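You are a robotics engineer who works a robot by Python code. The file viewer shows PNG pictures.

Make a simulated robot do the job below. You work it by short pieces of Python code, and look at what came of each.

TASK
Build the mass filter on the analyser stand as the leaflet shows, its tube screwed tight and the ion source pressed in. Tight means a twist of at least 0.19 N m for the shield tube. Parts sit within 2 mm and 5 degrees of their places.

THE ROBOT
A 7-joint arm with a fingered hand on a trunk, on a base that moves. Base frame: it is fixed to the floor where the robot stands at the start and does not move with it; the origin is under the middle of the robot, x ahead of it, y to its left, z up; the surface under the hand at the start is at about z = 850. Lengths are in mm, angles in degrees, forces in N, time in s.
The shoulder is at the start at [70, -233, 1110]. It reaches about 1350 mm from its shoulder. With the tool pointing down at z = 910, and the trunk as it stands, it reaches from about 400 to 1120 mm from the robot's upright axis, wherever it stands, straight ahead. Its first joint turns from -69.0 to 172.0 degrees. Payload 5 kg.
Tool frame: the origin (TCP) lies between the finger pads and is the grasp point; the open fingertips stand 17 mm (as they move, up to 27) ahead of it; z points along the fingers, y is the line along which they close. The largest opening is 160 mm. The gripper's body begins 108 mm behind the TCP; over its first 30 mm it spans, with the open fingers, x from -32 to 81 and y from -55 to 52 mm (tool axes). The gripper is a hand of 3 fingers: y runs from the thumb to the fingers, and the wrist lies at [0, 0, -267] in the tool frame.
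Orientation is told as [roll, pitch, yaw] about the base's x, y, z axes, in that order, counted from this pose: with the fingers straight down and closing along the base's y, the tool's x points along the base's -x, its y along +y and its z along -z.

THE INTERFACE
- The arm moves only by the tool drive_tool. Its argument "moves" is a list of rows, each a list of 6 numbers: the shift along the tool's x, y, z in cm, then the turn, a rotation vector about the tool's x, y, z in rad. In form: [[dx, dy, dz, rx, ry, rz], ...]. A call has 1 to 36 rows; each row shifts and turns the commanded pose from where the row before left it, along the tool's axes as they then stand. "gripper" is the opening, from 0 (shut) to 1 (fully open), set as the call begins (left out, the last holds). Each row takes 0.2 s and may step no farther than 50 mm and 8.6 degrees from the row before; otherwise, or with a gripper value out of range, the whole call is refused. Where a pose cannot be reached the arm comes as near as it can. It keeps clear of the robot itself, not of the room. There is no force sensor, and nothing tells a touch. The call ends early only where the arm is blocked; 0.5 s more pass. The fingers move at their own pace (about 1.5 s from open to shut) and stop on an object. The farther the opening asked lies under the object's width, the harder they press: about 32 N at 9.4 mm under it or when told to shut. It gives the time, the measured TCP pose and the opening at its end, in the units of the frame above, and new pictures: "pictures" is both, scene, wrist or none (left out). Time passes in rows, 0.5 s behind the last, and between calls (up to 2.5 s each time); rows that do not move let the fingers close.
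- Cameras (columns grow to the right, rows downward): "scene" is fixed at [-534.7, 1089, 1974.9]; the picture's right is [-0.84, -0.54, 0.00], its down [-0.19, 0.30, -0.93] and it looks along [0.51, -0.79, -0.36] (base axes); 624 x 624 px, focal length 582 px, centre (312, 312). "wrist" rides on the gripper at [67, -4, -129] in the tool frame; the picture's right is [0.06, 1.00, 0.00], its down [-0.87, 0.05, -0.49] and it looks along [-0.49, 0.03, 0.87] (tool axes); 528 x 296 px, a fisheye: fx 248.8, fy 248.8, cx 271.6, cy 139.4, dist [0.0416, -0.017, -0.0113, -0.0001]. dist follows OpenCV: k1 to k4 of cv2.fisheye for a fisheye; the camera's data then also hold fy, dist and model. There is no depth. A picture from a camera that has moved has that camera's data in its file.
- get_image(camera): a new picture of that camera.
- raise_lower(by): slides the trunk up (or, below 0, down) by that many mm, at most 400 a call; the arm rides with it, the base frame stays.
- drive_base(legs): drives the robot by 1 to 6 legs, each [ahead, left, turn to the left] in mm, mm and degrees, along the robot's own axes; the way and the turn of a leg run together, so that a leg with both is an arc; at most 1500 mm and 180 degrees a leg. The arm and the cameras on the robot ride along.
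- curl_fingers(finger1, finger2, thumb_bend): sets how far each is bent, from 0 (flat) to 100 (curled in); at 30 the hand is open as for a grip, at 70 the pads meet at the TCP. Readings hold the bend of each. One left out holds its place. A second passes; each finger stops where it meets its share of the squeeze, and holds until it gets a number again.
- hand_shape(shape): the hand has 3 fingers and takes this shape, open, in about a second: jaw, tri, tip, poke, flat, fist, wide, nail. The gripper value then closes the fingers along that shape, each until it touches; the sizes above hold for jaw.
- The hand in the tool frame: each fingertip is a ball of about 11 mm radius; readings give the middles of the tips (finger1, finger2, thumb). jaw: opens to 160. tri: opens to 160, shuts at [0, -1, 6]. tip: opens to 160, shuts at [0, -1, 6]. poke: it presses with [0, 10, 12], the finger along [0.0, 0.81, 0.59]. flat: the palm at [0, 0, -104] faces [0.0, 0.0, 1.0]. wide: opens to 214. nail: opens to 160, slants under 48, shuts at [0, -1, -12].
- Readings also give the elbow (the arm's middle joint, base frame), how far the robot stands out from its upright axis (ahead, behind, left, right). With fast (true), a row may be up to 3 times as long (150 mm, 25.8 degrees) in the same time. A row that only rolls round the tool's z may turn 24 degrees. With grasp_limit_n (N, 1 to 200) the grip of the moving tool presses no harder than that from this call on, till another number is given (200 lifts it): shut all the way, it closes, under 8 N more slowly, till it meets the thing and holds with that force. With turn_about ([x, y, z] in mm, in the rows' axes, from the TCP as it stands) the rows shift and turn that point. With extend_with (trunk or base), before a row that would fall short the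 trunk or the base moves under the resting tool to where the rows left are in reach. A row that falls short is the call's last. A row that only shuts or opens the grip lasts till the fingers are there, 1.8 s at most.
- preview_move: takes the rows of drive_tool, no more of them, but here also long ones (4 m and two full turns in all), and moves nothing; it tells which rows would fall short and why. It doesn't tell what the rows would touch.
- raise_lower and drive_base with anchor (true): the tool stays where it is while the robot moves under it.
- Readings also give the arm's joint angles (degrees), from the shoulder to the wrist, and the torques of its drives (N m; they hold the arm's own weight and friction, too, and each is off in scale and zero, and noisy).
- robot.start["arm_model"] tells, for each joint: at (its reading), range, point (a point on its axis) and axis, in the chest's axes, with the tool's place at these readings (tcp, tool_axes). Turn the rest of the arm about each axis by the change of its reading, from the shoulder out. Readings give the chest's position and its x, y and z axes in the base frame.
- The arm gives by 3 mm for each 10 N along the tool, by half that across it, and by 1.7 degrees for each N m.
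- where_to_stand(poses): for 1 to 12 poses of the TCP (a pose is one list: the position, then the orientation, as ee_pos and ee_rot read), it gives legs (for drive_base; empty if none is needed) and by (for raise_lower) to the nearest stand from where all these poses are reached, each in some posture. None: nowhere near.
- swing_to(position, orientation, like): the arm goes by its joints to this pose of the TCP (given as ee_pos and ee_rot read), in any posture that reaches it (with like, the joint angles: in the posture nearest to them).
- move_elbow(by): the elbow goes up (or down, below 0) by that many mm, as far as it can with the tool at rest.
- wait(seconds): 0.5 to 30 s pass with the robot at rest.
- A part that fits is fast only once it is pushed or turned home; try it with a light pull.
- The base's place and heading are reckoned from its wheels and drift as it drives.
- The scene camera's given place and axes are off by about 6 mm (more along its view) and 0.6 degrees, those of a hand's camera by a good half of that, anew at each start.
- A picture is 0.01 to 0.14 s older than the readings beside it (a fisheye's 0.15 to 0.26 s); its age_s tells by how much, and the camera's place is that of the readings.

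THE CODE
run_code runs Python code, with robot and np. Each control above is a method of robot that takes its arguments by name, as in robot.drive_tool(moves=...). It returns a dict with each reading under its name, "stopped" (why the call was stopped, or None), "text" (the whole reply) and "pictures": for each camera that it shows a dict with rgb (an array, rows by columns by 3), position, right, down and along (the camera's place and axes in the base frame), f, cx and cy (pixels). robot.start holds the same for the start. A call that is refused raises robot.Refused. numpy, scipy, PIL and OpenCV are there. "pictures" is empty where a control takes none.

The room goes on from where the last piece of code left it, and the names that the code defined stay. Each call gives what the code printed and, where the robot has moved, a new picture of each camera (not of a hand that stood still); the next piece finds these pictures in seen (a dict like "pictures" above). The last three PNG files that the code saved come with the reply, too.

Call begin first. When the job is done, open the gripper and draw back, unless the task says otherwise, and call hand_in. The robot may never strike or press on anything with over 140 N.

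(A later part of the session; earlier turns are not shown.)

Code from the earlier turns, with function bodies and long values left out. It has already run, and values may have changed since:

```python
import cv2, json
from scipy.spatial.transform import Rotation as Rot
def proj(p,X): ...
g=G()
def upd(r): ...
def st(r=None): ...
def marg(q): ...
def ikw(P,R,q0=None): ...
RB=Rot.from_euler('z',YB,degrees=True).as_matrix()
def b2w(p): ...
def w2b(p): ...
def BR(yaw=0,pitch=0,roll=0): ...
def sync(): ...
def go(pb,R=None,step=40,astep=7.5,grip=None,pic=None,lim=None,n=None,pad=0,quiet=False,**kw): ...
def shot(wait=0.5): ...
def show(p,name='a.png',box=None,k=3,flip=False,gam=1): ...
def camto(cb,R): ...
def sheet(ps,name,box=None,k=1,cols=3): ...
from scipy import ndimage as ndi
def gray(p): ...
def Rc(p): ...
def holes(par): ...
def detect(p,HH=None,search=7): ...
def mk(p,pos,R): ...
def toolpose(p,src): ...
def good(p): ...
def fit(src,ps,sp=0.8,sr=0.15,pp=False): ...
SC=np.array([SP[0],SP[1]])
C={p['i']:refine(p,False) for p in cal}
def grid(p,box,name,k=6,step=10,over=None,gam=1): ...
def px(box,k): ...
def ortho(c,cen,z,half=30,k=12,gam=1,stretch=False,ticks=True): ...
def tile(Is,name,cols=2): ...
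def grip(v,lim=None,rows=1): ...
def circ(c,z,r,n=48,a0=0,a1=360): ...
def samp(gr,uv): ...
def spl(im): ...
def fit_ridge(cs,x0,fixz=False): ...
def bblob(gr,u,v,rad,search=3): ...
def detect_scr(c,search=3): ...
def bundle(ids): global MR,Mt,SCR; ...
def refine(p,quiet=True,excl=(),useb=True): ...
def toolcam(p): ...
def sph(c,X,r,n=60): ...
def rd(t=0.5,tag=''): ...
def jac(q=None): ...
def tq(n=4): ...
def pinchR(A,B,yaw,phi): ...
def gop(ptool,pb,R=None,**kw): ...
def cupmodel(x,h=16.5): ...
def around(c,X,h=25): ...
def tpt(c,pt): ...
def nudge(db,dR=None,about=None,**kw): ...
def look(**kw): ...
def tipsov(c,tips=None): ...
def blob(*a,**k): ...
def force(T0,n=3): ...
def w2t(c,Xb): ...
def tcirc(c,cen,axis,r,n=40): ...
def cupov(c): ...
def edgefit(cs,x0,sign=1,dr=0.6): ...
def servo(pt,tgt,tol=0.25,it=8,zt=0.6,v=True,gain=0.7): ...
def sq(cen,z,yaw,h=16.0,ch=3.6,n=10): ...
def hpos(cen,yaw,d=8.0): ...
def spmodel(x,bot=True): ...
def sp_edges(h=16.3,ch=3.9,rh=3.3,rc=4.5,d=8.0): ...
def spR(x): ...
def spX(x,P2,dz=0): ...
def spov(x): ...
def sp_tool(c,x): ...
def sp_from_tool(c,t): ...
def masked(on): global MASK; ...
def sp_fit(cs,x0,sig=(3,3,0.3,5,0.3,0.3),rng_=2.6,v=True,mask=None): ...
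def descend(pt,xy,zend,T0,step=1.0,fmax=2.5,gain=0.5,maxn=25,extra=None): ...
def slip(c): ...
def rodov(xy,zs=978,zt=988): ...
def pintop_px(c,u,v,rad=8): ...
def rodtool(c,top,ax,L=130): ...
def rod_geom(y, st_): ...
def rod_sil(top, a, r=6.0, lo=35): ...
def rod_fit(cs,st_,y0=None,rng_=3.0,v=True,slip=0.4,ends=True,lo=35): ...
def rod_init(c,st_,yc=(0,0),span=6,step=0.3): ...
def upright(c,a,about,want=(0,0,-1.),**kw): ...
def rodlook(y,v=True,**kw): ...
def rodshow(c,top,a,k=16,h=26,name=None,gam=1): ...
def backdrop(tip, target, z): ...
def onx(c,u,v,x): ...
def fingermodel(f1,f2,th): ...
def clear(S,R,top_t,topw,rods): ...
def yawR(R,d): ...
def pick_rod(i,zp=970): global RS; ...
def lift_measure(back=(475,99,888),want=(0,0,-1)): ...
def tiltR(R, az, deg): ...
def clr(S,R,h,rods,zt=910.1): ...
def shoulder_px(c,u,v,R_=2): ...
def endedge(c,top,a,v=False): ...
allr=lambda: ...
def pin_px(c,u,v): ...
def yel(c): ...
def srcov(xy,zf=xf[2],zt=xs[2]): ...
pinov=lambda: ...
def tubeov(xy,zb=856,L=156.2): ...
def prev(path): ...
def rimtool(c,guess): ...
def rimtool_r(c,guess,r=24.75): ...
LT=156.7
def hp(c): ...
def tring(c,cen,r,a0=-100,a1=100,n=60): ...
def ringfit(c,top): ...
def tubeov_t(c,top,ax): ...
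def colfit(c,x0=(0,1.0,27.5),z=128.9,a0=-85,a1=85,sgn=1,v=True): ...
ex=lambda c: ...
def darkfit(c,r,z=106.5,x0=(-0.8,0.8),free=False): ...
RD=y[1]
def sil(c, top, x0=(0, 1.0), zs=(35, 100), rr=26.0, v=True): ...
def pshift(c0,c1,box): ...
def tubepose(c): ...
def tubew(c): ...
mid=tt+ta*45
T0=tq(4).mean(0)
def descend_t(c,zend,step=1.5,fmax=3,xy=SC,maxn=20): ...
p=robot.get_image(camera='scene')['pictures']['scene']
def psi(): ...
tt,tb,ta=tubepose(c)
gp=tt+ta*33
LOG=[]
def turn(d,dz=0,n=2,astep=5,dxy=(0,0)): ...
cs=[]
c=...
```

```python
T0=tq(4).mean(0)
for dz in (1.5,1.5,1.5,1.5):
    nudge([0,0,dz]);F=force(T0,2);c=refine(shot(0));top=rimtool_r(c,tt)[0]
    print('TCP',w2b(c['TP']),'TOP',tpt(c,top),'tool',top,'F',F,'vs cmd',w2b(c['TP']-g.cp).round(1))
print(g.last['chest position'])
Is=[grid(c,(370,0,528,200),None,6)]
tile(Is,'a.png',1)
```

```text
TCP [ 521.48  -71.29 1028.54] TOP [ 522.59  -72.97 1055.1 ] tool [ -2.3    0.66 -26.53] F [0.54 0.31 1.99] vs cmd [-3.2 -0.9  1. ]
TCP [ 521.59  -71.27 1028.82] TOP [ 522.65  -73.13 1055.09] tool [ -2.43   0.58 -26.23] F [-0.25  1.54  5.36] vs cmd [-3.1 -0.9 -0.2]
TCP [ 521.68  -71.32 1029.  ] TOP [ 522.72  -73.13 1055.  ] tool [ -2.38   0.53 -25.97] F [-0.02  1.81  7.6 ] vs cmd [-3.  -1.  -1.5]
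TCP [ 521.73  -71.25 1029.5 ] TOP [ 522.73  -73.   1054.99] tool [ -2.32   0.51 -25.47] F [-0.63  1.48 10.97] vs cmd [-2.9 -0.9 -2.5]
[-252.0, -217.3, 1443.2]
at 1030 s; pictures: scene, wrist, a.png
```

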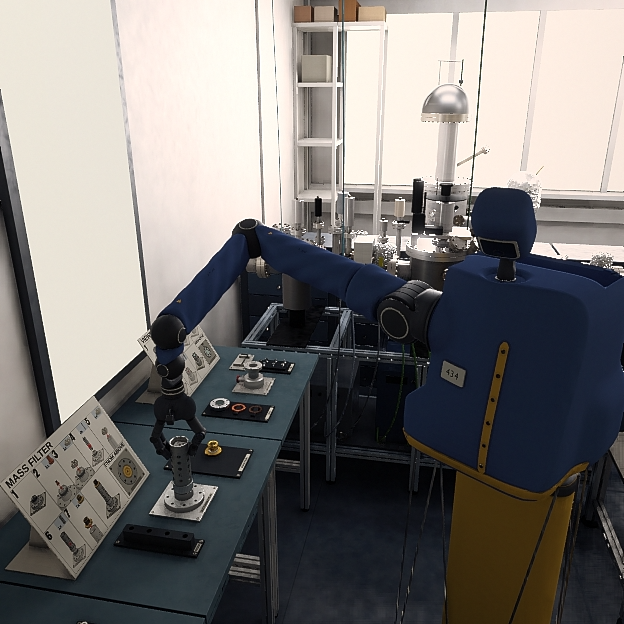

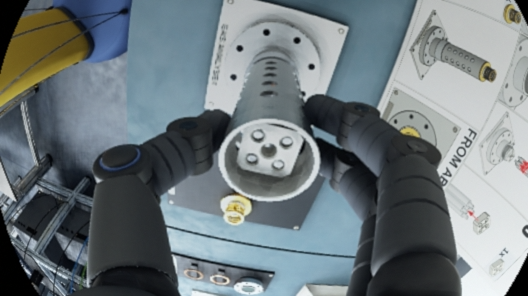

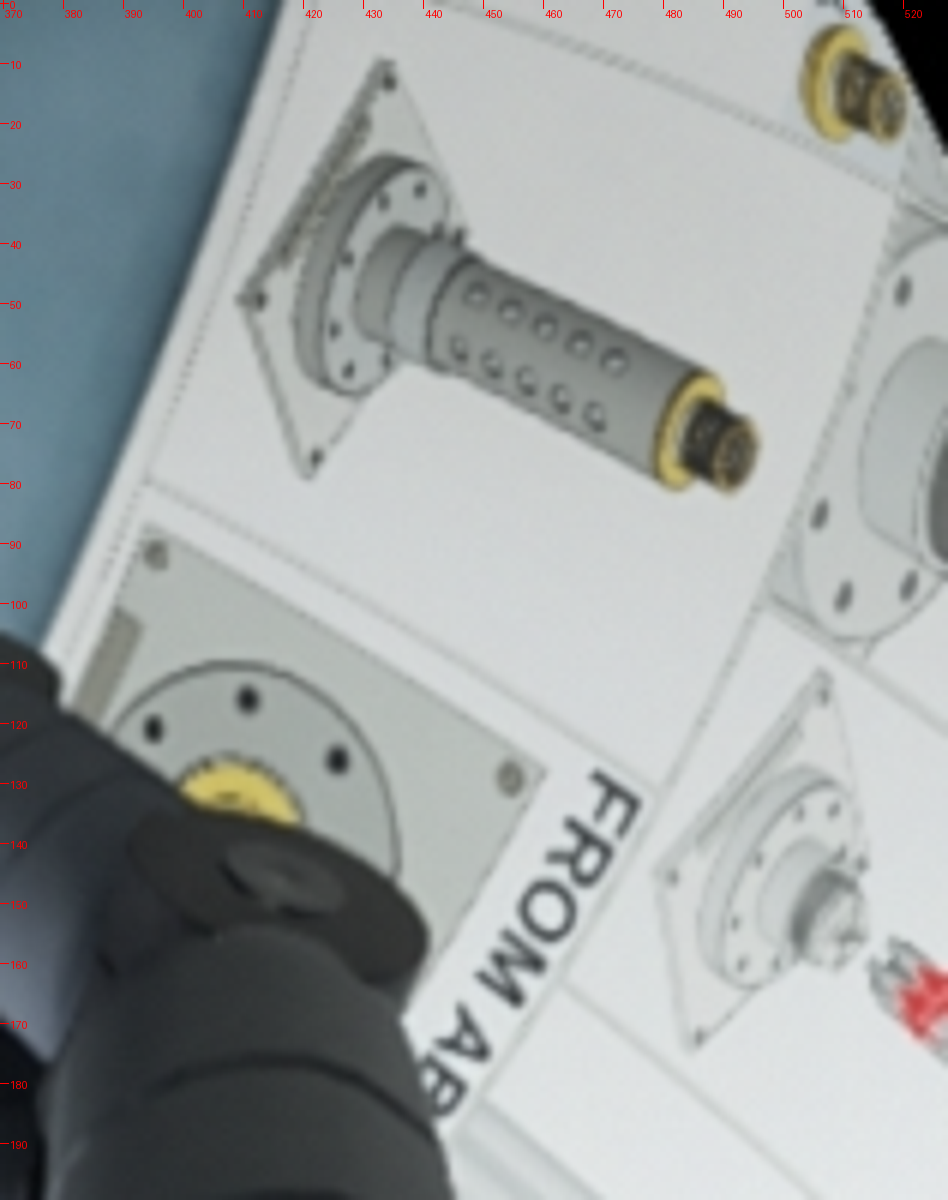

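```python
nudge([0,0,-3.5]);grip(82/160);rd(0.6)
c=look();top=rimtool_r(c,tt)[0];print('TOP free',tpt(c,top))
nudge([0,0,55],step=15)
def goyaw(p_to,pos=None):
    # roll in pieces so that the way round is the intended one
    while abs(p_to-g.psi)>1e-6:
        d=np.clip(p_to-g.psi,-110,110);g.psi+=d
        go(w2b(g.cp) if pos is None else pos,BR(g.psi),astep=8,quiet=True)
goyaw(240)
r=upd(robot.move_elbow(by=110));print(r['elbow'],r['joint angles'],marg(np.array(r['joint angles'])))
AX=np.array([522.7,-72.9])
gt=np.array([-1.6,2.0,-27.])
c=servo(gt,[*AX,1055+55],tol=0.4,it=3);print(rimtool_r(c,w2t(c,[*AX,1055]))[0],w2b(np.degrees(Rot.from_matrix(c['TR']@g.cR.T).as_rotvec())))
st()
```

```text
grip 0.512 w 81.7 tips [[15.3, 50.9, 6.4], [-15.1, 50.3, 7.0], [-0.4, -52.6, 4.4]] bend [50.0, 50.0, 50.0] None
 w 81.8 tips [[15.3, 50.9, 6.4], [-15.1, 50.3, 7.0], [-0.4, -52.6, 4.4]] bend [50.0, 50.0, 50.0]
TOP free [ 522.97  -73.11 1055.06]
[357.6, -36.7, 1826.8] [-27.8, 145.1, -32.7, 117.5, -10.7, 19.5, -143.4] [ 38.2   1.9 114.3  26.5  73.3  95.5  28.6]
  err [ 0.66  1.58 -2.3 ] [0, 1, 2, 3, 7]
  err [ 0.13 -0.09  0.12] [0, 1, 2, 3, 7]
[-1.34  2.23 26.61] [ 0.09  0.14 -0.21]
t 1046.4 pos [510.8, 135.7, 1082.3] rot [-0.1, 0.0, -97.7] w 81.8 stop None q [-27.2, 143.9, -31.7, 117.4, -12.5, 19.3, -143.9]
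at 1046 s; pictures: scene, wrist
```

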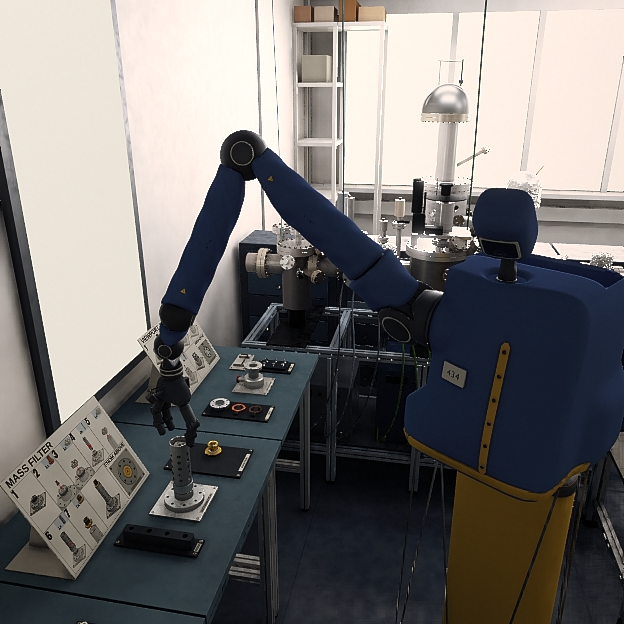

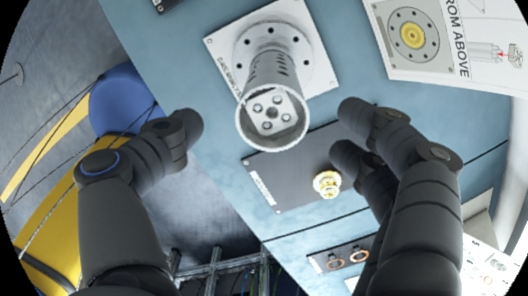

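```python
gt=np.array([-1.2,1.8,-22.])
c=look();nudge(np.r_[AX,1055]-tpt(c,gt),step=15)
c=servo(gt,[*AX,1055],tol=0.4,it=3);print(rimtool_r(c,gt)[0])
T0=tq(4).mean(0);print(T0)
grip(58/160,lim=7);grip(0,lim=8);rd(0.8)
c=look();tt=rimtool_r(c,gt)[0];print(tt,tpt(c,tt),force(T0,2));gp=np.array([tt[0],tt[1],6.]);cs=[c]
for i in range(8):
    c=turn(-20,dz=-0.06);cs.append(c)
    if abs(LOG[-1][2][6]-T0[6])>0.18: break
st();print(marg(np.array(g.last['joint angles'])))
tile([grid(c,(195,15,345,215),None,3,gam=1.1) for c in cs[-8:]],'a.png',4)
```

```text
err [-0.41 -0.61 -0.24] [0, 1, 2, 3, 7]
  err [-0.07 -0.5  -0.51] [0, 1, 2, 3, 7]
  err [0.24 0.82 0.14] [0, 1, 2, 3, 7]
[  0.08   1.44 -23.87]
[26.49 31.43  7.01 -6.68  0.09  0.17 -0.04]
grip 0.362 w 57.1 tips [[15.6, 41.0, 6.0], [-14.6, 40.3, 5.7], [0.3, -40.4, 4.9]] bend [55.0, 55.0, 56.0] None
grip 0 w 44.5 tips [[15.1, 32.5, 6.3], [-14.7, 33.8, 6.5], [-0.4, -35.3, 4.4]] bend [59.0, 59.0, 59.0] None
 w 44.5 tips [[15.1, 32.5, 6.3], [-15.3, 33.0, 5.8], [-0.1, -34.5, 5.2]] bend [59.0, 59.0, 59.0]
[  0.02   1.48 -24.14] [ 522.74  -72.51 1056.68] [-0.14 -0.1   1.93]
473 psi 220.0 TOP [ 523.07  -72.94 1055.93] tool [ -0.31   1.81 -23.63] T567 [-0.06  0.51  0.01] F [-1.8  0.4  1.4] vs cmd [-3.5 -1.6  1.4] [ 0.19  0.41 -0.09] w 44.3 6
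474 psi 200.0 TOP [ 522.33  -73.5  1054.78] tool [ -0.82   2.46 -22.74] T567 [ 0.29  0.47 -0.02] F [-2.2  2.3  2.6] vs cmd [-3.7 -1.4  1.2] [ 0.25  0.18 -0.11] w 43.7 5
475 psi 180.0 TOP [ 521.83  -73.27 1054.19] tool [ -1.05   2.64 -21.91] T567 [ 0.1   0.88 -0.02] F [-3.7  1.6  3.1] vs cmd [-3.7 -1.2  1.4] [0.12 0.36 0.19] w 43.7 6
476 psi 160.0 TOP [ 523.17  -73.47 1055.41] tool [  1.09   2.66 -23.19] T567 [ 1.14  1.27 -0.01] F [-6.2  5.2  3.2] vs cmd [-3.9 -1.2  1.4] [ 0.02  0.07 -0.26] w 43.2 5
477 psi 140.0 TOP [ 521.54  -71.63 1053.01] tool [ -0.93   2.1  -21.02] T567 [ 1.4   1.11 -0.04] F [-5.6  5.5  3.9] vs cmd [-3.7 -1.   1.3] [-0.08 -0.1  -0.21] w 43.2 5
478 psi 120.0 TOP [ 523.01  -73.69 1055.5 ] tool [  1.4    2.14 -23.59] T567 [ 1.15  0.98 -0.03] F [-6.   3.7  7.1] vs cmd [-3.6 -1.4  1.2] [-0.08  0.15 -0.2 ] w 43.5 5
479 psi 100.0 TOP [ 522.6   -73.6  1054.98] tool [  1.62   2.01 -23.25] T567 [ 2.08  0.82 -0.02] F [-5.9  5.4  8.1] vs cmd [-3.6 -1.2  1.1] [-0.24  0.09 -0.2 ] w 43.7 5
480 psi 80.0 TOP [ 522.69  -73.26 1054.87] tool [  1.61   1.51 -22.86] T567 [ 2.2   0.77 -0.01] F [-6.7  4.7 12.4] vs cmd [-3.5 -1.   1.5] [-0.39  0.19 -0.15] w 43.7 6
t 1074.8 pos [514.0, 133.9, 1032.3] rot [0.1, 0.4, 102.4] w 43.7 stop None q [-16.7, 118.0, -16.7, 114.9, -48.2, 10.7, 4.6]
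[ 49.3  29.  130.3  29.1  35.8 104.3 167.4]
at 1075 s; pictures: scene, wrist, a.png
```

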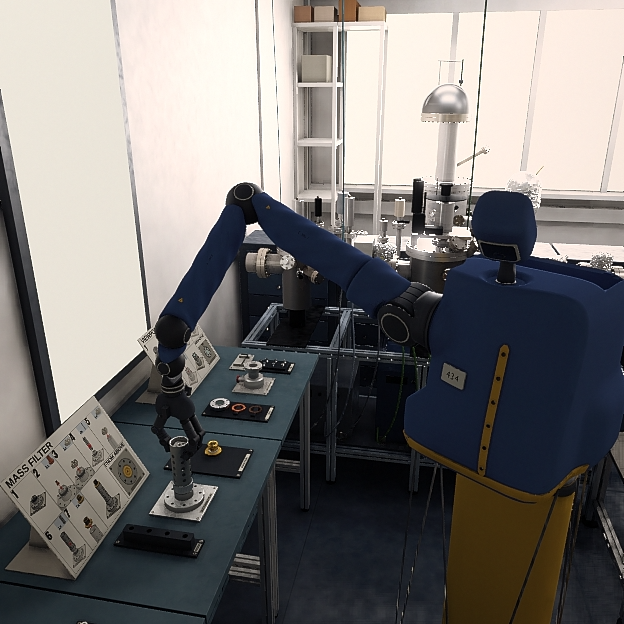

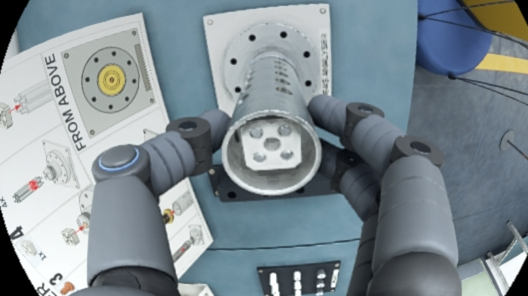

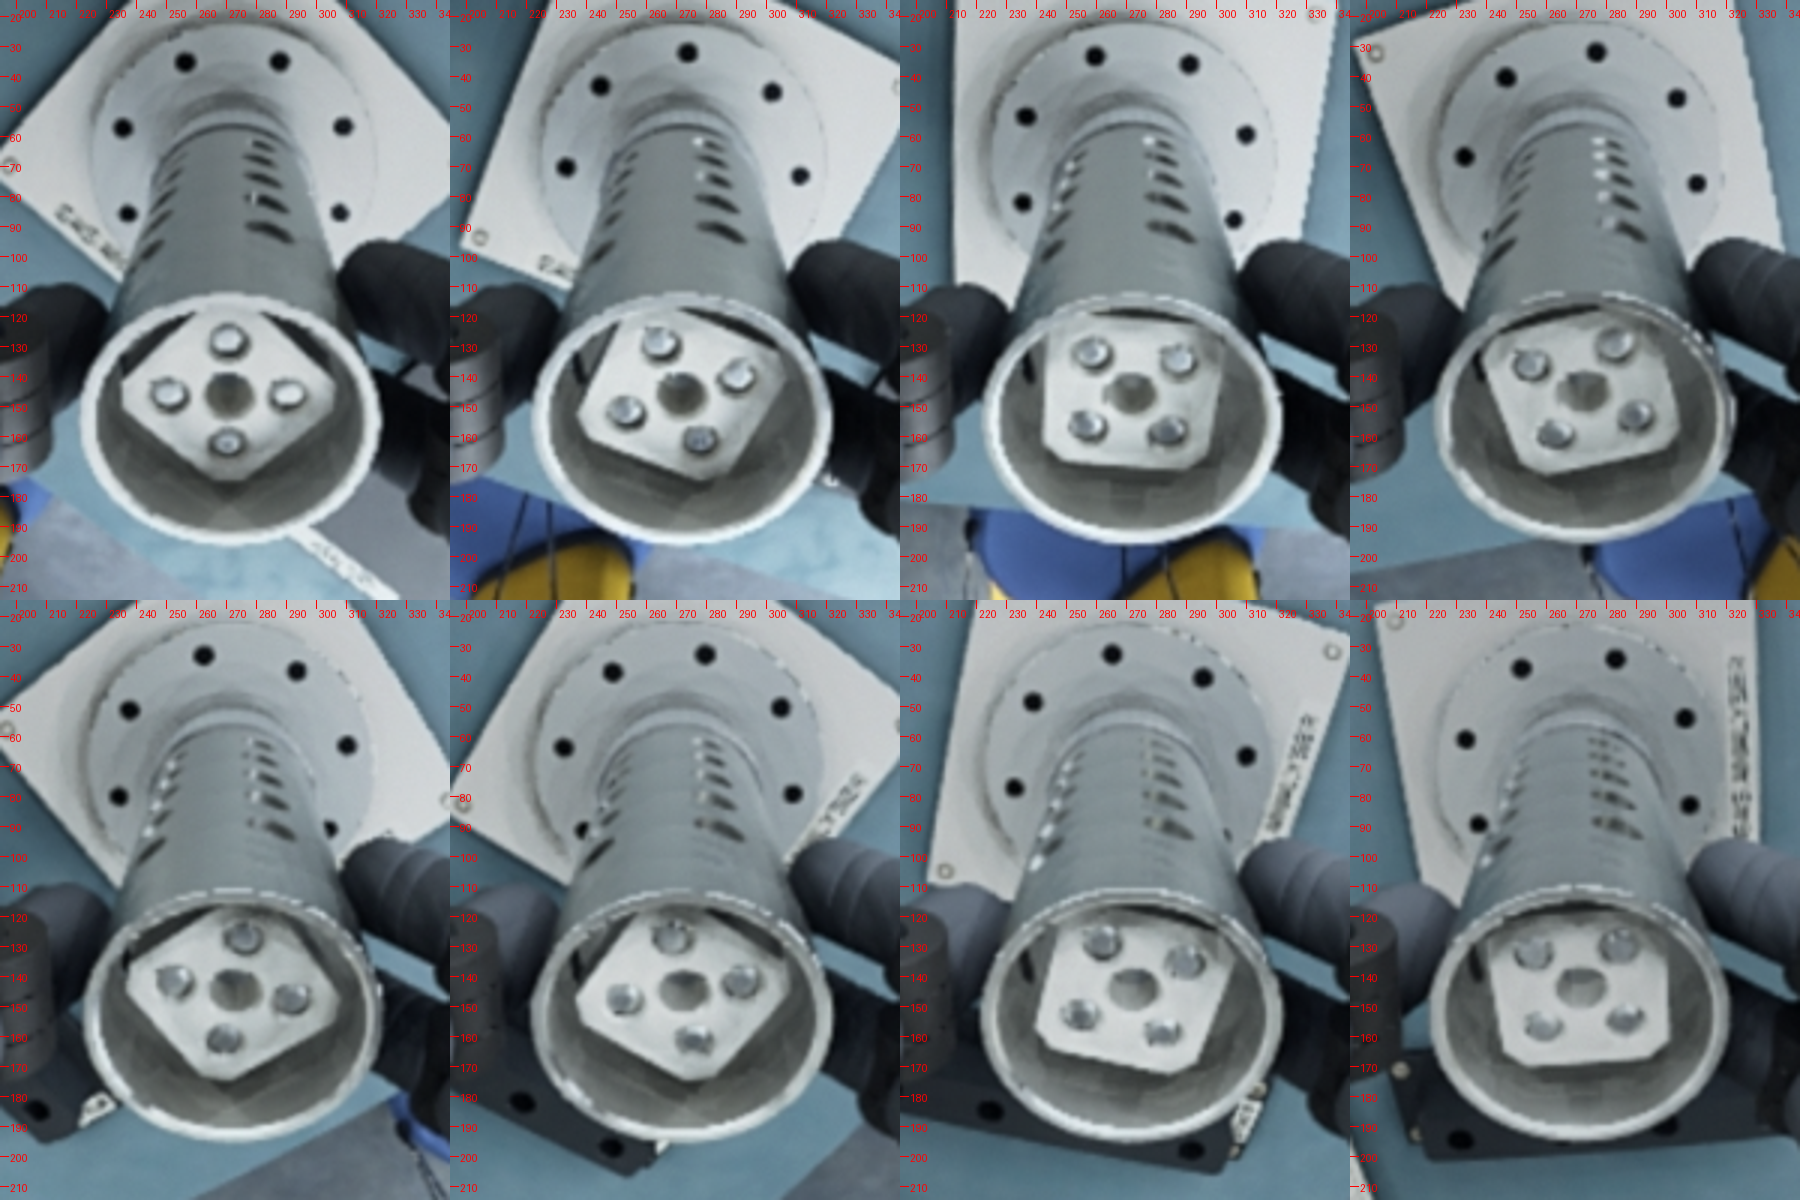

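```python
TW0=np.array([0.1,0.18])
def latF(T):
    J=jac()[:3,4:6]
    return w2b(np.r_[np.linalg.solve(J[:2].T,T[4:6]-TW0),0])[:2]
print(latF(LOG[-1][2]))
for i in range(3):
    F=latF(tq(2).mean(0));print('lat',F)
    if np.linalg.norm(F)<2: break
    nudge([*np.clip(-0.16*F,-1.3,1.3),0])
print(latF(tq(2).mean(0)));c=refine(shot(0));tt=rimtool_r(c,gt)[0];print(tt,tpt(c,tt))
```

```text
[-1.65  6.08]
lat [-1.76  6.23]
lat [-1.55  4.21]
lat [1.17 1.75]
[2.05 1.31]
[  1.2    2.05 -22.87] [ 522.62  -73.26 1054.99]
at 1080 s; pictures: scene, wrist
```

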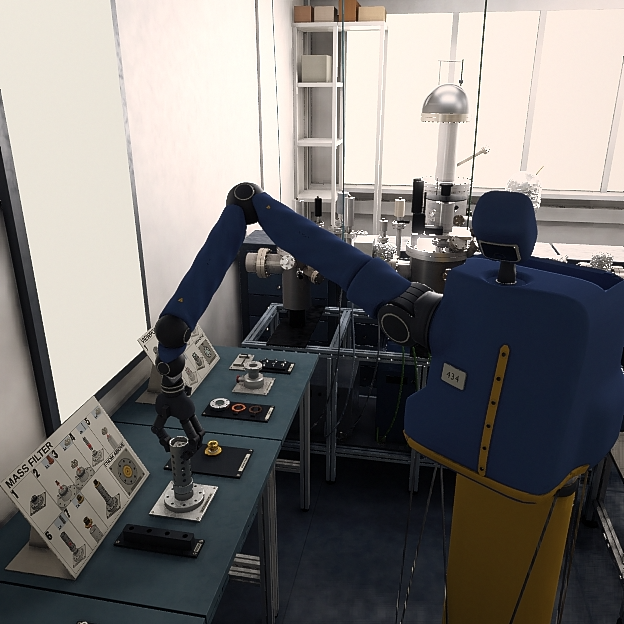

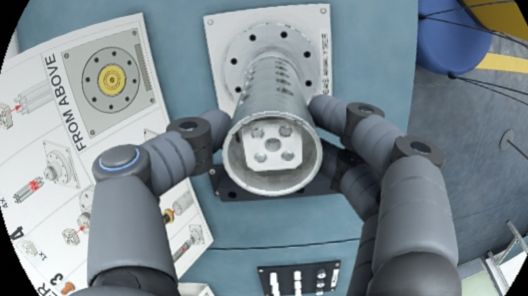

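```python
def unwrap(c,az=(-60,60),dep=(25,125),k=1.0):
    a=np.radians(np.arange(az[0],az[1]+.01,0.5));d=np.arange(dep[0],dep[1],0.5)
    # azimuth counted in the bench frame from the camera's side
    v=w2b(c['position'])[:2]-AX;a0=np.arctan2(v[1],v[0])
    A,D=np.meshgrid(a+a0,d);X=np.stack([AX[0]+26*np.cos(A.ravel()),AX[1]+26*np.sin(A.ravel()),1055-D.ravel()],1)@RB.T
    uv=proj(c,X).reshape(*A.shape,2).astype(np.float32)
    return cv2.remap(gray(c).astype(np.float32),uv[...,0],uv[...,1],cv2.INTER_CUBIC),np.degrees(a),np.degrees(a0)
def phase(c):
    U,a,a0=unwrap(c,(-45,45),(28,110));E=np.abs(U-ndi.gaussian_filter1d(U,16,axis=0)).mean(0)
    E=E-np.percentile(E,20);E=np.minimum(E,np.percentile(E,85)*0.7)
    ph=np.arange(0,60,0.25);sc=[np.mean(E[np.abs((a-p+30)%60-30)<8.5])-np.mean(E[np.abs((a-p+30)%60-30)>11]) for p in ph]
    p=ph[np.argmax(ndi.gaussian_filter1d(sc,3,mode='wrap'))];return (p+30)%60-30,(p+a0)%60
print([tuple(np.round(phase(C[l[3]]),1)) for l in LOG])
def turn(d,dz=0,n=2,astep=5):
    F=latF(LOG[-1][2]) if g.useF else np.zeros(2);g.useF=True
    dxy=np.clip(-0.13*F,-.8,.8)
    nudge([dxy[0],dxy[1],dz],[0,0,d],gp,astep=astep);g.psi+=d
    T=tq(n).mean(0);c=refine(shot(0));top=rimtool_r(c,tt)[0]
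    rot=w2b(np.degrees(Rot.from_matrix(c['TR']@g.cR.T).as_rotvec()))
    print(c['i'],'psi',g.psi,'TOP',tpt(c,top).round(1),'TCPz',c['TP'][2].round(2),'T7',T[6].round(3),'lat',latF(T).round(1),'dz cmd',(c['TP']-g.cp)[2].round(1),'rz',rot[2].round(2),'phase',np.round(phase(c),1),'w',g.last['width']);LOG.append((g.psi,tpt(c,top),T,c['i']));return c
g.useF=False;gp=np.array([0.5,2.0,6.]);cs=[]
for i in range(8):
    c=turn(-20,dz=-0.06);cs.append(c)
    if abs(LOG[-1][2][6]+0.03)>0.15: break
st();print(marg(np.array(g.last['joint angles'])))
tile([grid(c,(195,15,345,215),None,3,gam=1.1) for c in cs[-8:]],'a.png',4)
```

```text
[(np.float64(1.8), np.float64(49.5)), (np.float64(0.8), np.float64(33.9)), (np.float64(0.0), np.float64(18.0)), (np.float64(-1.0), np.float64(2.7)), (np.float64(-2.5), np.float64(41.0)), (np.float64(1.0), np.float64(24.7)), (np.float64(1.0), np.float64(5.0)), (np.float64(3.5), np.float64(46.8)), (np.float64(1.5), np.float64(25.2)), (np.float64(2.2), np.float64(5.1)), (np.float64(1.5), np.float64(44.9)), (np.float64(1.5), np.float64(24.4)), (np.float64(2.8), np.float64(4.7)), (np.float64(3.0), np.float64(45.3)), (np.float64(-17.0), np.float64(25.5)), (np.float64(-17.5), np.float64(5.6)), (np.float64(-17.8), np.float64(46.1)), (np.float64(-18.5), np.float64(25.1)), (np.float64(-19.2), np.float64(4.5)), (np.float64(-19.0), np.float64(44.7)), (np.float64(-20.5), np.float64(23.0)), (np.float64(-18.2), np.float64(5.2))]
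482 psi 60.0 TOP [ 522.5  -73.3 1054.9] TCPz 1031.8 T7 -0.015 lat [2.7 0.8] dz cmd 1.3 rz -0.11 phase [-18.5  45.4] w 43.7
483 psi 40.0 TOP [ 523.1  -72.8 1054.4] TCPz 1031.9 T7 -0.02 lat [ 2.8 -0.4] dz cmd 1.5 rz -0.22 phase [-19.2  24.6] w 43.7
484 psi 20.0 TOP [ 522.9  -72.9 1054.8] TCPz 1031.94 T7 -0.005 lat [3.7 0.4] dz cmd 1.6 rz -0.19 phase [-17.5   6.2] w 43.7
485 psi 0.0 TOP [ 523.1  -72.9 1054.7] TCPz 1031.98 T7 -0.025 lat [-0.1 -0.7] dz cmd 1.7 rz 0.15 phase [-17.2  46.7] w 43.7
486 psi -20.0 TOP [ 522.8  -72.9 1054.5] TCPz 1031.89 T7 -0.05 lat [ 0.6 -3.9] dz cmd 1.7 rz -0.17 phase [-17.8  26.1] w 43.6
487 psi -40.0 TOP [ 522.8  -72.5 1055.5] TCPz 1032.22 T7 0.005 lat [-0.5 -4.3] dz cmd 2.0 rz -0.22 phase [-16.8   6.6] w 43.6
488 psi -60.0 TOP [ 523.   -72.7 1054.8] TCPz 1031.89 T7 -0.025 lat [-1.1 -1.3] dz cmd 1.8 rz -0.09 phase [-17.2  45.7] w 43.6
489 psi -80.0 TOP [ 522.6  -73.  1054.4] TCPz 1031.71 T7 -0.085 lat [-1.7 -2.1] dz cmd 1.7 rz 0.19 phase [-17.2  26.6] w 43.6
t 1097.0 pos [509.5, 133.0, 1030.9] rot [-0.2, 0.1, -57.4] w 43.6 stop None q [-5.3, 102.5, -12.5, 113.9, -68.7, 4.2, 159.3]
[ 60.7  44.5 134.5  30.1  15.3 110.8  12.7]
at 1097 s; pictures: scene, wrist, a.png
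```

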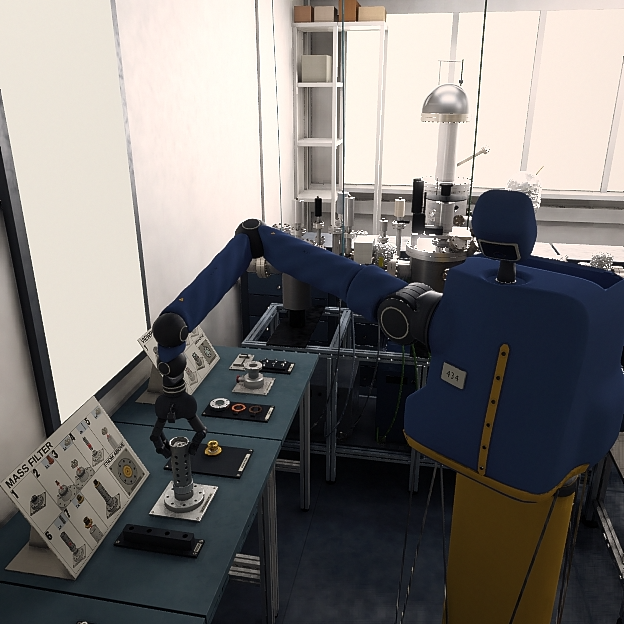

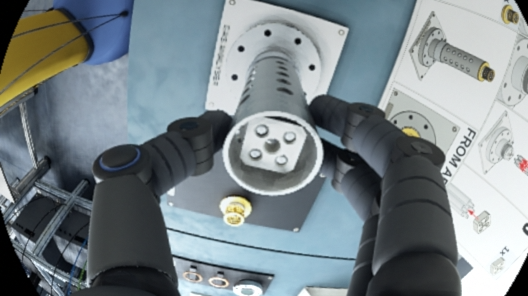

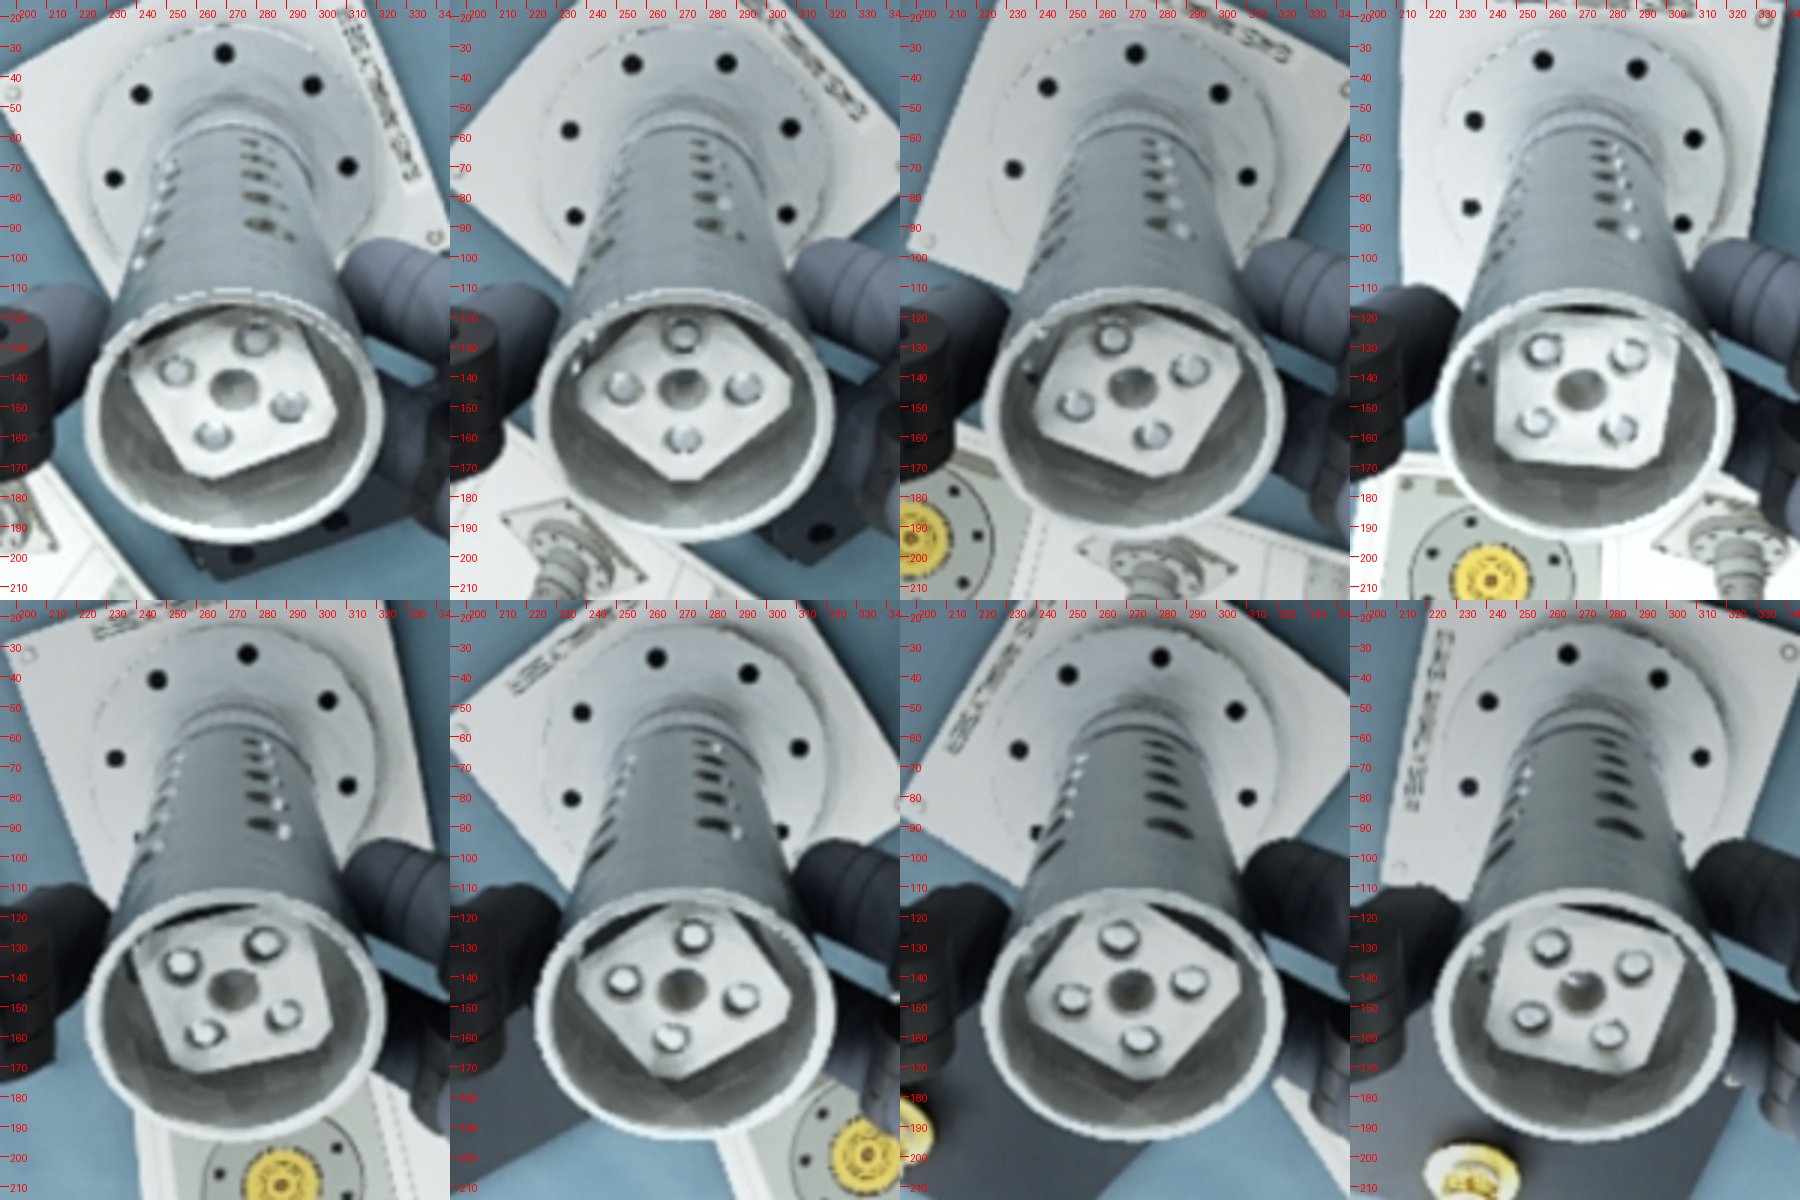

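```python
def regrip(ztop,p0=240,lim=8,elb=60):
    grip(82/160);rd(0.4)
    nudge([0,0,50],step=15)
    goyaw(p0)
    m=marg(np.array(g.last['joint angles']))
    if elb and m[1]>20: r=upd(robot.move_elbow(by=elb));print(r['joint angles'])
    c=look();nudge(np.r_[AX,ztop+45]-tpt(c,gt),step=15)
    c=look();nudge(np.r_[AX,ztop]-tpt(c,gt),step=15)
    c=servo(gt,[*AX,ztop],tol=0.5,it=2);x=rimtool_r(c,gt)[0];print(x,tpt(c,x))
    T=tq(4).mean(0);print(T)
    grip(58/160,lim=7);grip(0,lim=lim);rd(0.6);g.useF=False
    return T
def turns(n,d=-20,thr=0.15,dz=-0.06):
    cs=[];p0=None
    for i in range(n):
        c=turn(d,dz=dz);cs.append(c);p=phase(c)[0];p0=p if p0 is None else p0
        if abs(LOG[-1][2][6]+0.03)>thr or abs((p-p0+30)%60-30)>7: print('STOP');break
    st();print(marg(np.array(g.last['joint angles'])))
    tile([grid(c,(195,15,345,215),None,3,gam=1.1) for c in cs[-4:]],'a.png',4)
    return c
gt=np.array([0.0,2.0,-23.])
T0=regrip(1054.6)
c=turns(16)
```

```text
grip 0.512 w 81.0 tips [[15.5, 51.5, 6.7], [-14.6, 51.4, 6.3], [-0.3, -52.2, 4.8]] bend [50.0, 50.0, 50.0] None
Traceback (most recent call last):
  File "code118", line 22, in <module>
    T0=regrip(1054.6)
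  File "code118", line 2, in regrip
    grip(82/160);rd(0.4)
                 ~~^^^^^
  File "code26", line 3, in rd
    r=upd(robot.wait(seconds=t));print(tag,'w',r['width'],'tips',r['fingertips'],'bend',r['bend']);return r
          ~~~~~~~~~~^^^^^^^^^^^
Refused: 0.4 is not a number from 0.5 to 30
at 1098 s; pictures: scene, wrist
```

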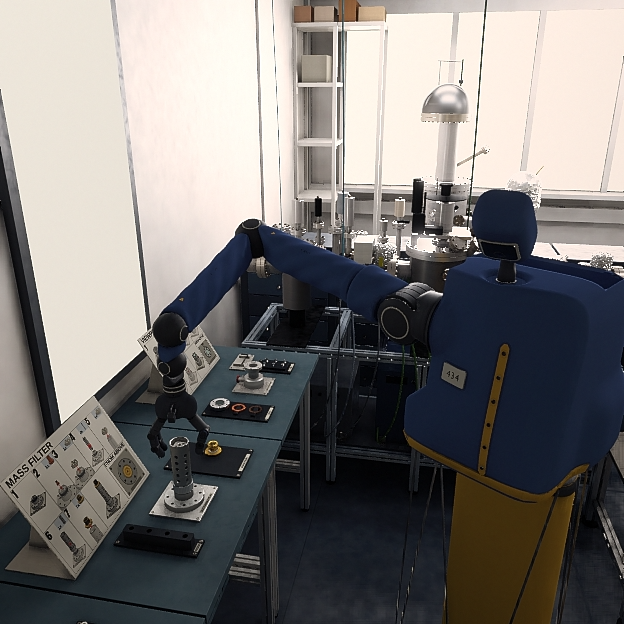

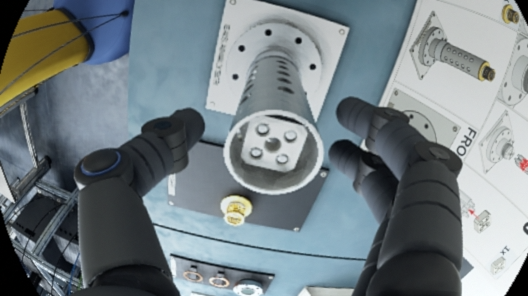

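```python
def regrip(ztop,p0=240,lim=8,elb=60):
    grip(82/160);rd(0.5)
    nudge([0,0,50],step=15)
    goyaw(p0)
    m=marg(np.array(g.last['joint angles']))
    if elb and m[1]>20: r=upd(robot.move_elbow(by=elb));print(r['joint angles'])
    c=look();nudge(np.r_[AX,ztop+45]-tpt(c,gt),step=15)
    c=look();nudge(np.r_[AX,ztop]-tpt(c,gt),step=15)
    c=servo(gt,[*AX,ztop],tol=0.5,it=2);x=rimtool_r(c,gt)[0];print(x,tpt(c,x))
    T=tq(4).mean(0);print(T)
    grip(58/160,lim=7);grip(0,lim=lim);rd(0.6);g.useF=False
    return T
T0=regrip(1054.6)
c=turns(16)
```

```text
grip 0.512 w 81.0 tips [[15.5, 51.5, 6.7], [-14.6, 51.4, 6.3], [-0.3, -52.2, 4.8]] bend [50.0, 50.0, 50.0] None
 w 81.0 tips [[15.5, 51.5, 6.7], [-14.6, 51.4, 6.3], [-0.3, -52.2, 4.8]] bend [50.0, 50.0, 50.0]
  err [ 0.15 -0.25 -0.17] [0, 1, 2, 3, 7]
[  0.36   2.14 -23.55] [ 522.85  -72.41 1055.32]
[25.03 33.62  9.45 -6.46  0.12  0.14 -0.05]
grip 0.362 w 57.1 tips [[14.8, 40.1, 7.4], [-15.3, 40.2, 6.6], [-0.4, -40.1, 4.1]] bend [55.0, 55.0, 56.0] None
grip 0 w 44.9 tips [[15.3, 31.7, 6.1], [-15.1, 33.7, 5.7], [0.3, -34.5, 4.7]] bend [59.0, 58.0, 59.0] None
 w 44.1 tips [[15.3, 31.7, 6.1], [-16.2, 33.3, 7.1], [0.3, -34.5, 4.7]] bend [59.0, 59.0, 59.0]
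493 psi 220.0 TOP [ 523.   -72.9 1054.8] TCPz 1030.83 T7 -0.035 lat [-1.1 -0.1] dz cmd 2.5 rz -0.01 phase [24.5  7.9] w 43.3
494 psi 200.0 TOP [ 522.4  -73.5 1053.7] TCPz 1030.7 T7 -0.07 lat [-2.  -0.9] dz cmd 2.4 rz 0.09 phase [24.8 48.1] w 43.3
495 psi 180.0 TOP [ 522.2  -73.2 1053.2] TCPz 1030.77 T7 -0.07 lat [-2.2  0.1] dz cmd 2.6 rz -0.15 phase [25.  29.1] w 43.0
496 psi 160.0 TOP [ 520.8  -72.  1051.2] TCPz 1030.16 T7 -0.02 lat [-1.6  4.3] dz cmd 2.0 rz -0.1 phase [24.2  9.1] w 44.1
497 psi 140.0 TOP [ 522.   -71.9 1051.9] TCPz 1029.93 T7 -0.01 lat [-1.3  3.7] dz cmd 1.8 rz -0.12 phase [24.  48.3] w 44.5
498 psi 120.0 TOP [ 523.1  -73.7 1053.9] TCPz 1030.22 T7 -0.045 lat [0.9 3.9] dz cmd 2.2 rz -0.18 phase [22.8 27.1] w 44.5
499 psi 100.0 TOP [ 522.7  -73.4 1052.8] TCPz 1030.07 T7 0.01 lat [2. 2.] dz cmd 2.1 rz -0.15 phase [23.8  8.5] w 44.1
500 psi 80.0 TOP [ 522.7  -73.3 1053.4] TCPz 1030.27 T7 -0.03 lat [2.7 1.1] dz cmd 2.4 rz -0.22 phase [23.  47.6] w 44.0
501 psi 60.0 TOP [ 522.7  -73.3 1053.4] TCPz 1030.02 T7 -0.03 lat [2.8 1.8] dz cmd 2.2 rz -0.25 phase [24.  28.8] w 44.0
502 psi 40.0 TOP [ 522.5  -73.3 1053.8] TCPz 1030.48 T7 0.035 lat [3.1 1.5] dz cmd 2.7 rz -0.17 phase [23.2  8.1] w 43.7
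503 psi 20.0 TOP [ 523.3  -72.9 1053.4] TCPz 1030.7 T7 0.0 lat [ 4.3 -1.6] dz cmd 3.0 rz 0.07 phase [24.5 49.2] w 43.5
504 psi 0.0 TOP [ 523.   -73.  1053.4] TCPz 1030.52 T7 -0.005 lat [ 2.7 -1.3] dz cmd 2.8 rz 0.03 phase [25. 29.] w 42.8
505 psi -20.0 TOP [ 523.   -73.1 1053.3] TCPz 1030.49 T7 0.025 lat [ 0.1 -3.2] dz cmd 2.9 rz -0.16 phase [24.5  8.3] w 42.8
506 psi -40.0 TOP [ 522.6  -72.5 1053.8] TCPz 1030.18 T7 -0.025 lat [-0.1 -4.9] dz cmd 2.6 rz -0.11 phase [24.  47.6] w 42.8
507 psi -60.0 TOP [ 522.9  -72.8 1053.5] TCPz 1030.21 T7 -0.05 lat [-1.  -4.4] dz cmd 2.7 rz -0.22 phase [24.  27.2] w 42.8
508 psi -80.0 TOP [ 522.5  -72.9 1052.9] TCPz 1029.87 T7 -0.03 lat [-0.5 -1.6] dz cmd 2.4 rz 0.27 phase [24.2  8.7] w 43.0
t 1153.2 pos [511.7, 131.7, 1029.9] rot [0.1, 0.1, -57.4] w 43.0 stop None q [-3.3, 101.4, -13.1, 113.9, -70.4, 3.5, 158.9]
[ 62.7  45.6 133.9  30.1  13.6 111.5  13.1]
at 1153 s; pictures: scene, wrist, a.png
```

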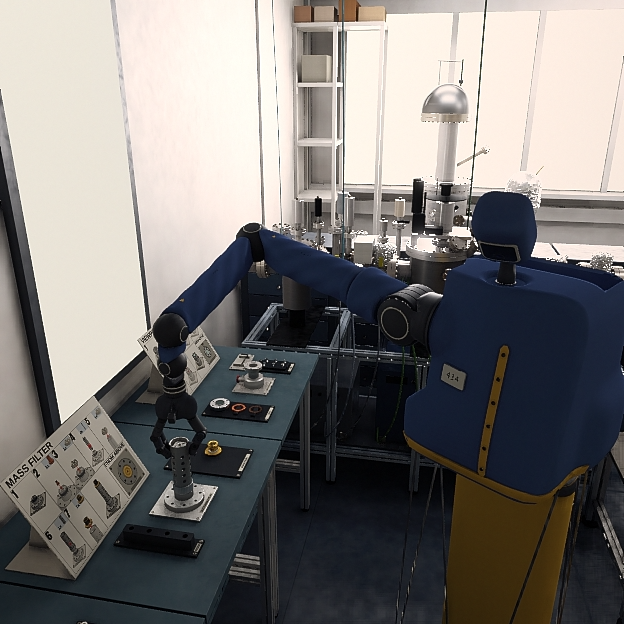

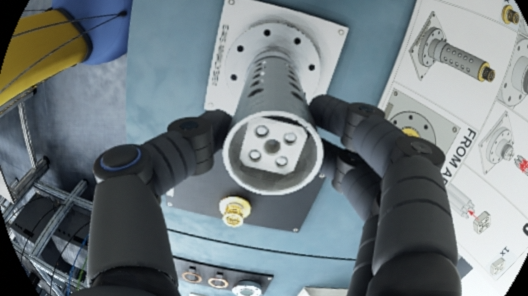

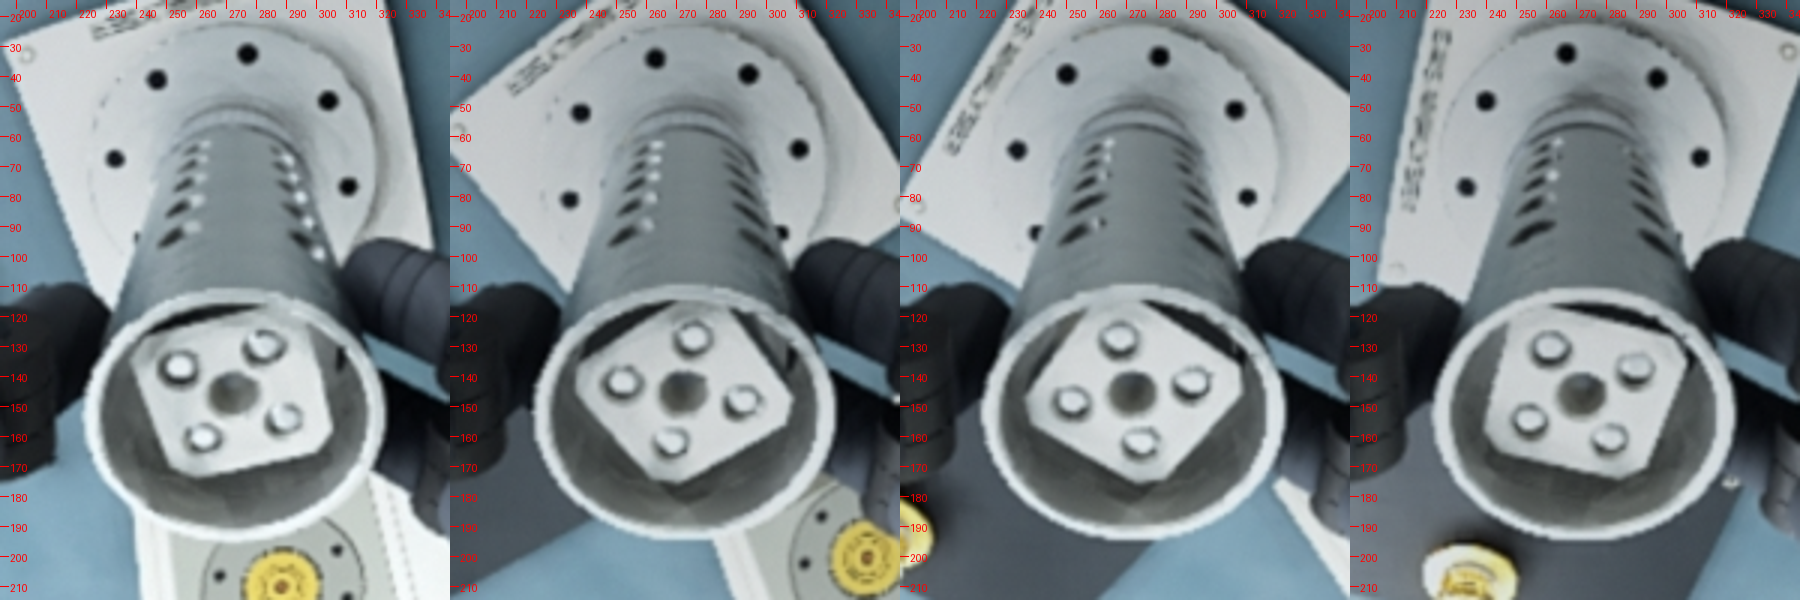

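```python
T0=regrip(1053.3)
c=turns(16,dz=-0.07)
```

```text
grip 0.512 w 81.5 tips [[15.6, 50.9, 6.0], [-15.2, 50.9, 5.4], [-0.4, -53.4, 4.9]] bend [50.0, 50.0, 49.0] None
 w 81.6 tips [[15.6, 50.9, 6.0], [-15.1, 52.0, 6.6], [-0.4, -53.4, 4.9]] bend [50.0, 50.0, 49.0]
  err [ 0.02  0.29 -0.16] [0, 1, 2, 3, 7]
[  0.75   2.03 -23.31] [ 523.08  -72.56 1053.77]
[24.85 33.74  9.43 -6.12  0.16  0.15 -0.06]
grip 0.362 w 56.4 tips [[15.1, 38.3, 6.5], [-14.7, 39.0, 6.0], [-0.7, -40.3, 4.2]] bend [56.0, 56.0, 56.0] None
grip 0 w 44.5 tips [[15.4, 32.7, 5.6], [-15.2, 33.3, 5.6], [-0.6, -34.5, 5.9]] bend [59.0, 59.0, 59.0] None
 w 43.8 tips [[14.7, 31.7, 6.1], [-15.2, 33.3, 5.6], [-0.4, -32.7, 5.5]] bend [59.0, 59.0, 59.0]
512 psi 220.0 TOP [ 523.1  -72.5 1053.7] TCPz 1030.5 T7 -0.07 lat [-0.5  1.1] dz cmd 3.4 rz 0.14 phase [ 4.5 48.8] w 43.7
513 psi 200.0 TOP [ 522.4  -73.1 1052.4] TCPz 1030.1 T7 -0.015 lat [1.1 2.6] dz cmd 3.1 rz 0.24 phase [ 5.5 29.8] w 43.8
514 psi 180.0 TOP [ 522.1  -73.3 1051.9] TCPz 1030.25 T7 -0.105 lat [-1.6  1.8] dz cmd 3.3 rz -0.1 phase [5.5 9.7] w 43.5
515 psi 160.0 TOP [ 523.3  -73.3 1052.8] TCPz 1030.32 T7 -0.04 lat [-2.4  4.3] dz cmd 3.4 rz -0.12 phase [ 4.2 48.7] w 43.8
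516 psi 140.0 TOP [ 522.9  -73.1 1052.1] TCPz 1029.87 T7 -0.065 lat [1.8 1.3] dz cmd 3.1 rz 0.16 phase [ 3.8 28.2] w 43.8
517 psi 120.0 TOP [ 523.   -73.5 1052.6] TCPz 1030.06 T7 -0.05 lat [2.8 1.2] dz cmd 3.3 rz -0.16 phase [2.8 7. ] w 43.8
518 psi 100.0 TOP [ 522.7  -73.6 1052.3] TCPz 1030.0 T7 -0.075 lat [-1.   0.1] dz cmd 3.3 rz 0.14 phase [ 2.8 47.1] w 43.8
519 psi 80.0 TOP [ 522.6  -73.4 1052.2] TCPz 1029.88 T7 -0.01 lat [3.2 1.1] dz cmd 3.3 rz 0.24 phase [ 1.2 25.9] w 43.6
520 psi 60.0 TOP [ 522.9  -73.3 1051.9] TCPz 1029.9 T7 0.255 lat [3.2 1. ] dz cmd 3.4 rz 0.55 phase [ 7.  12.4] w 43.6
STOP
t 1193.4 pos [515.4, 132.8, 1029.4] rot [0.4, -0.1, 83.1] w 43.6 stop None q [-12.0, 111.1, -14.8, 114.1, -56.8, 8.3, 21.0]
[ 54.   35.9 132.2  29.9  27.2 106.7 151. ]
at 1193 s; pictures: scene, wrist, a.png
```

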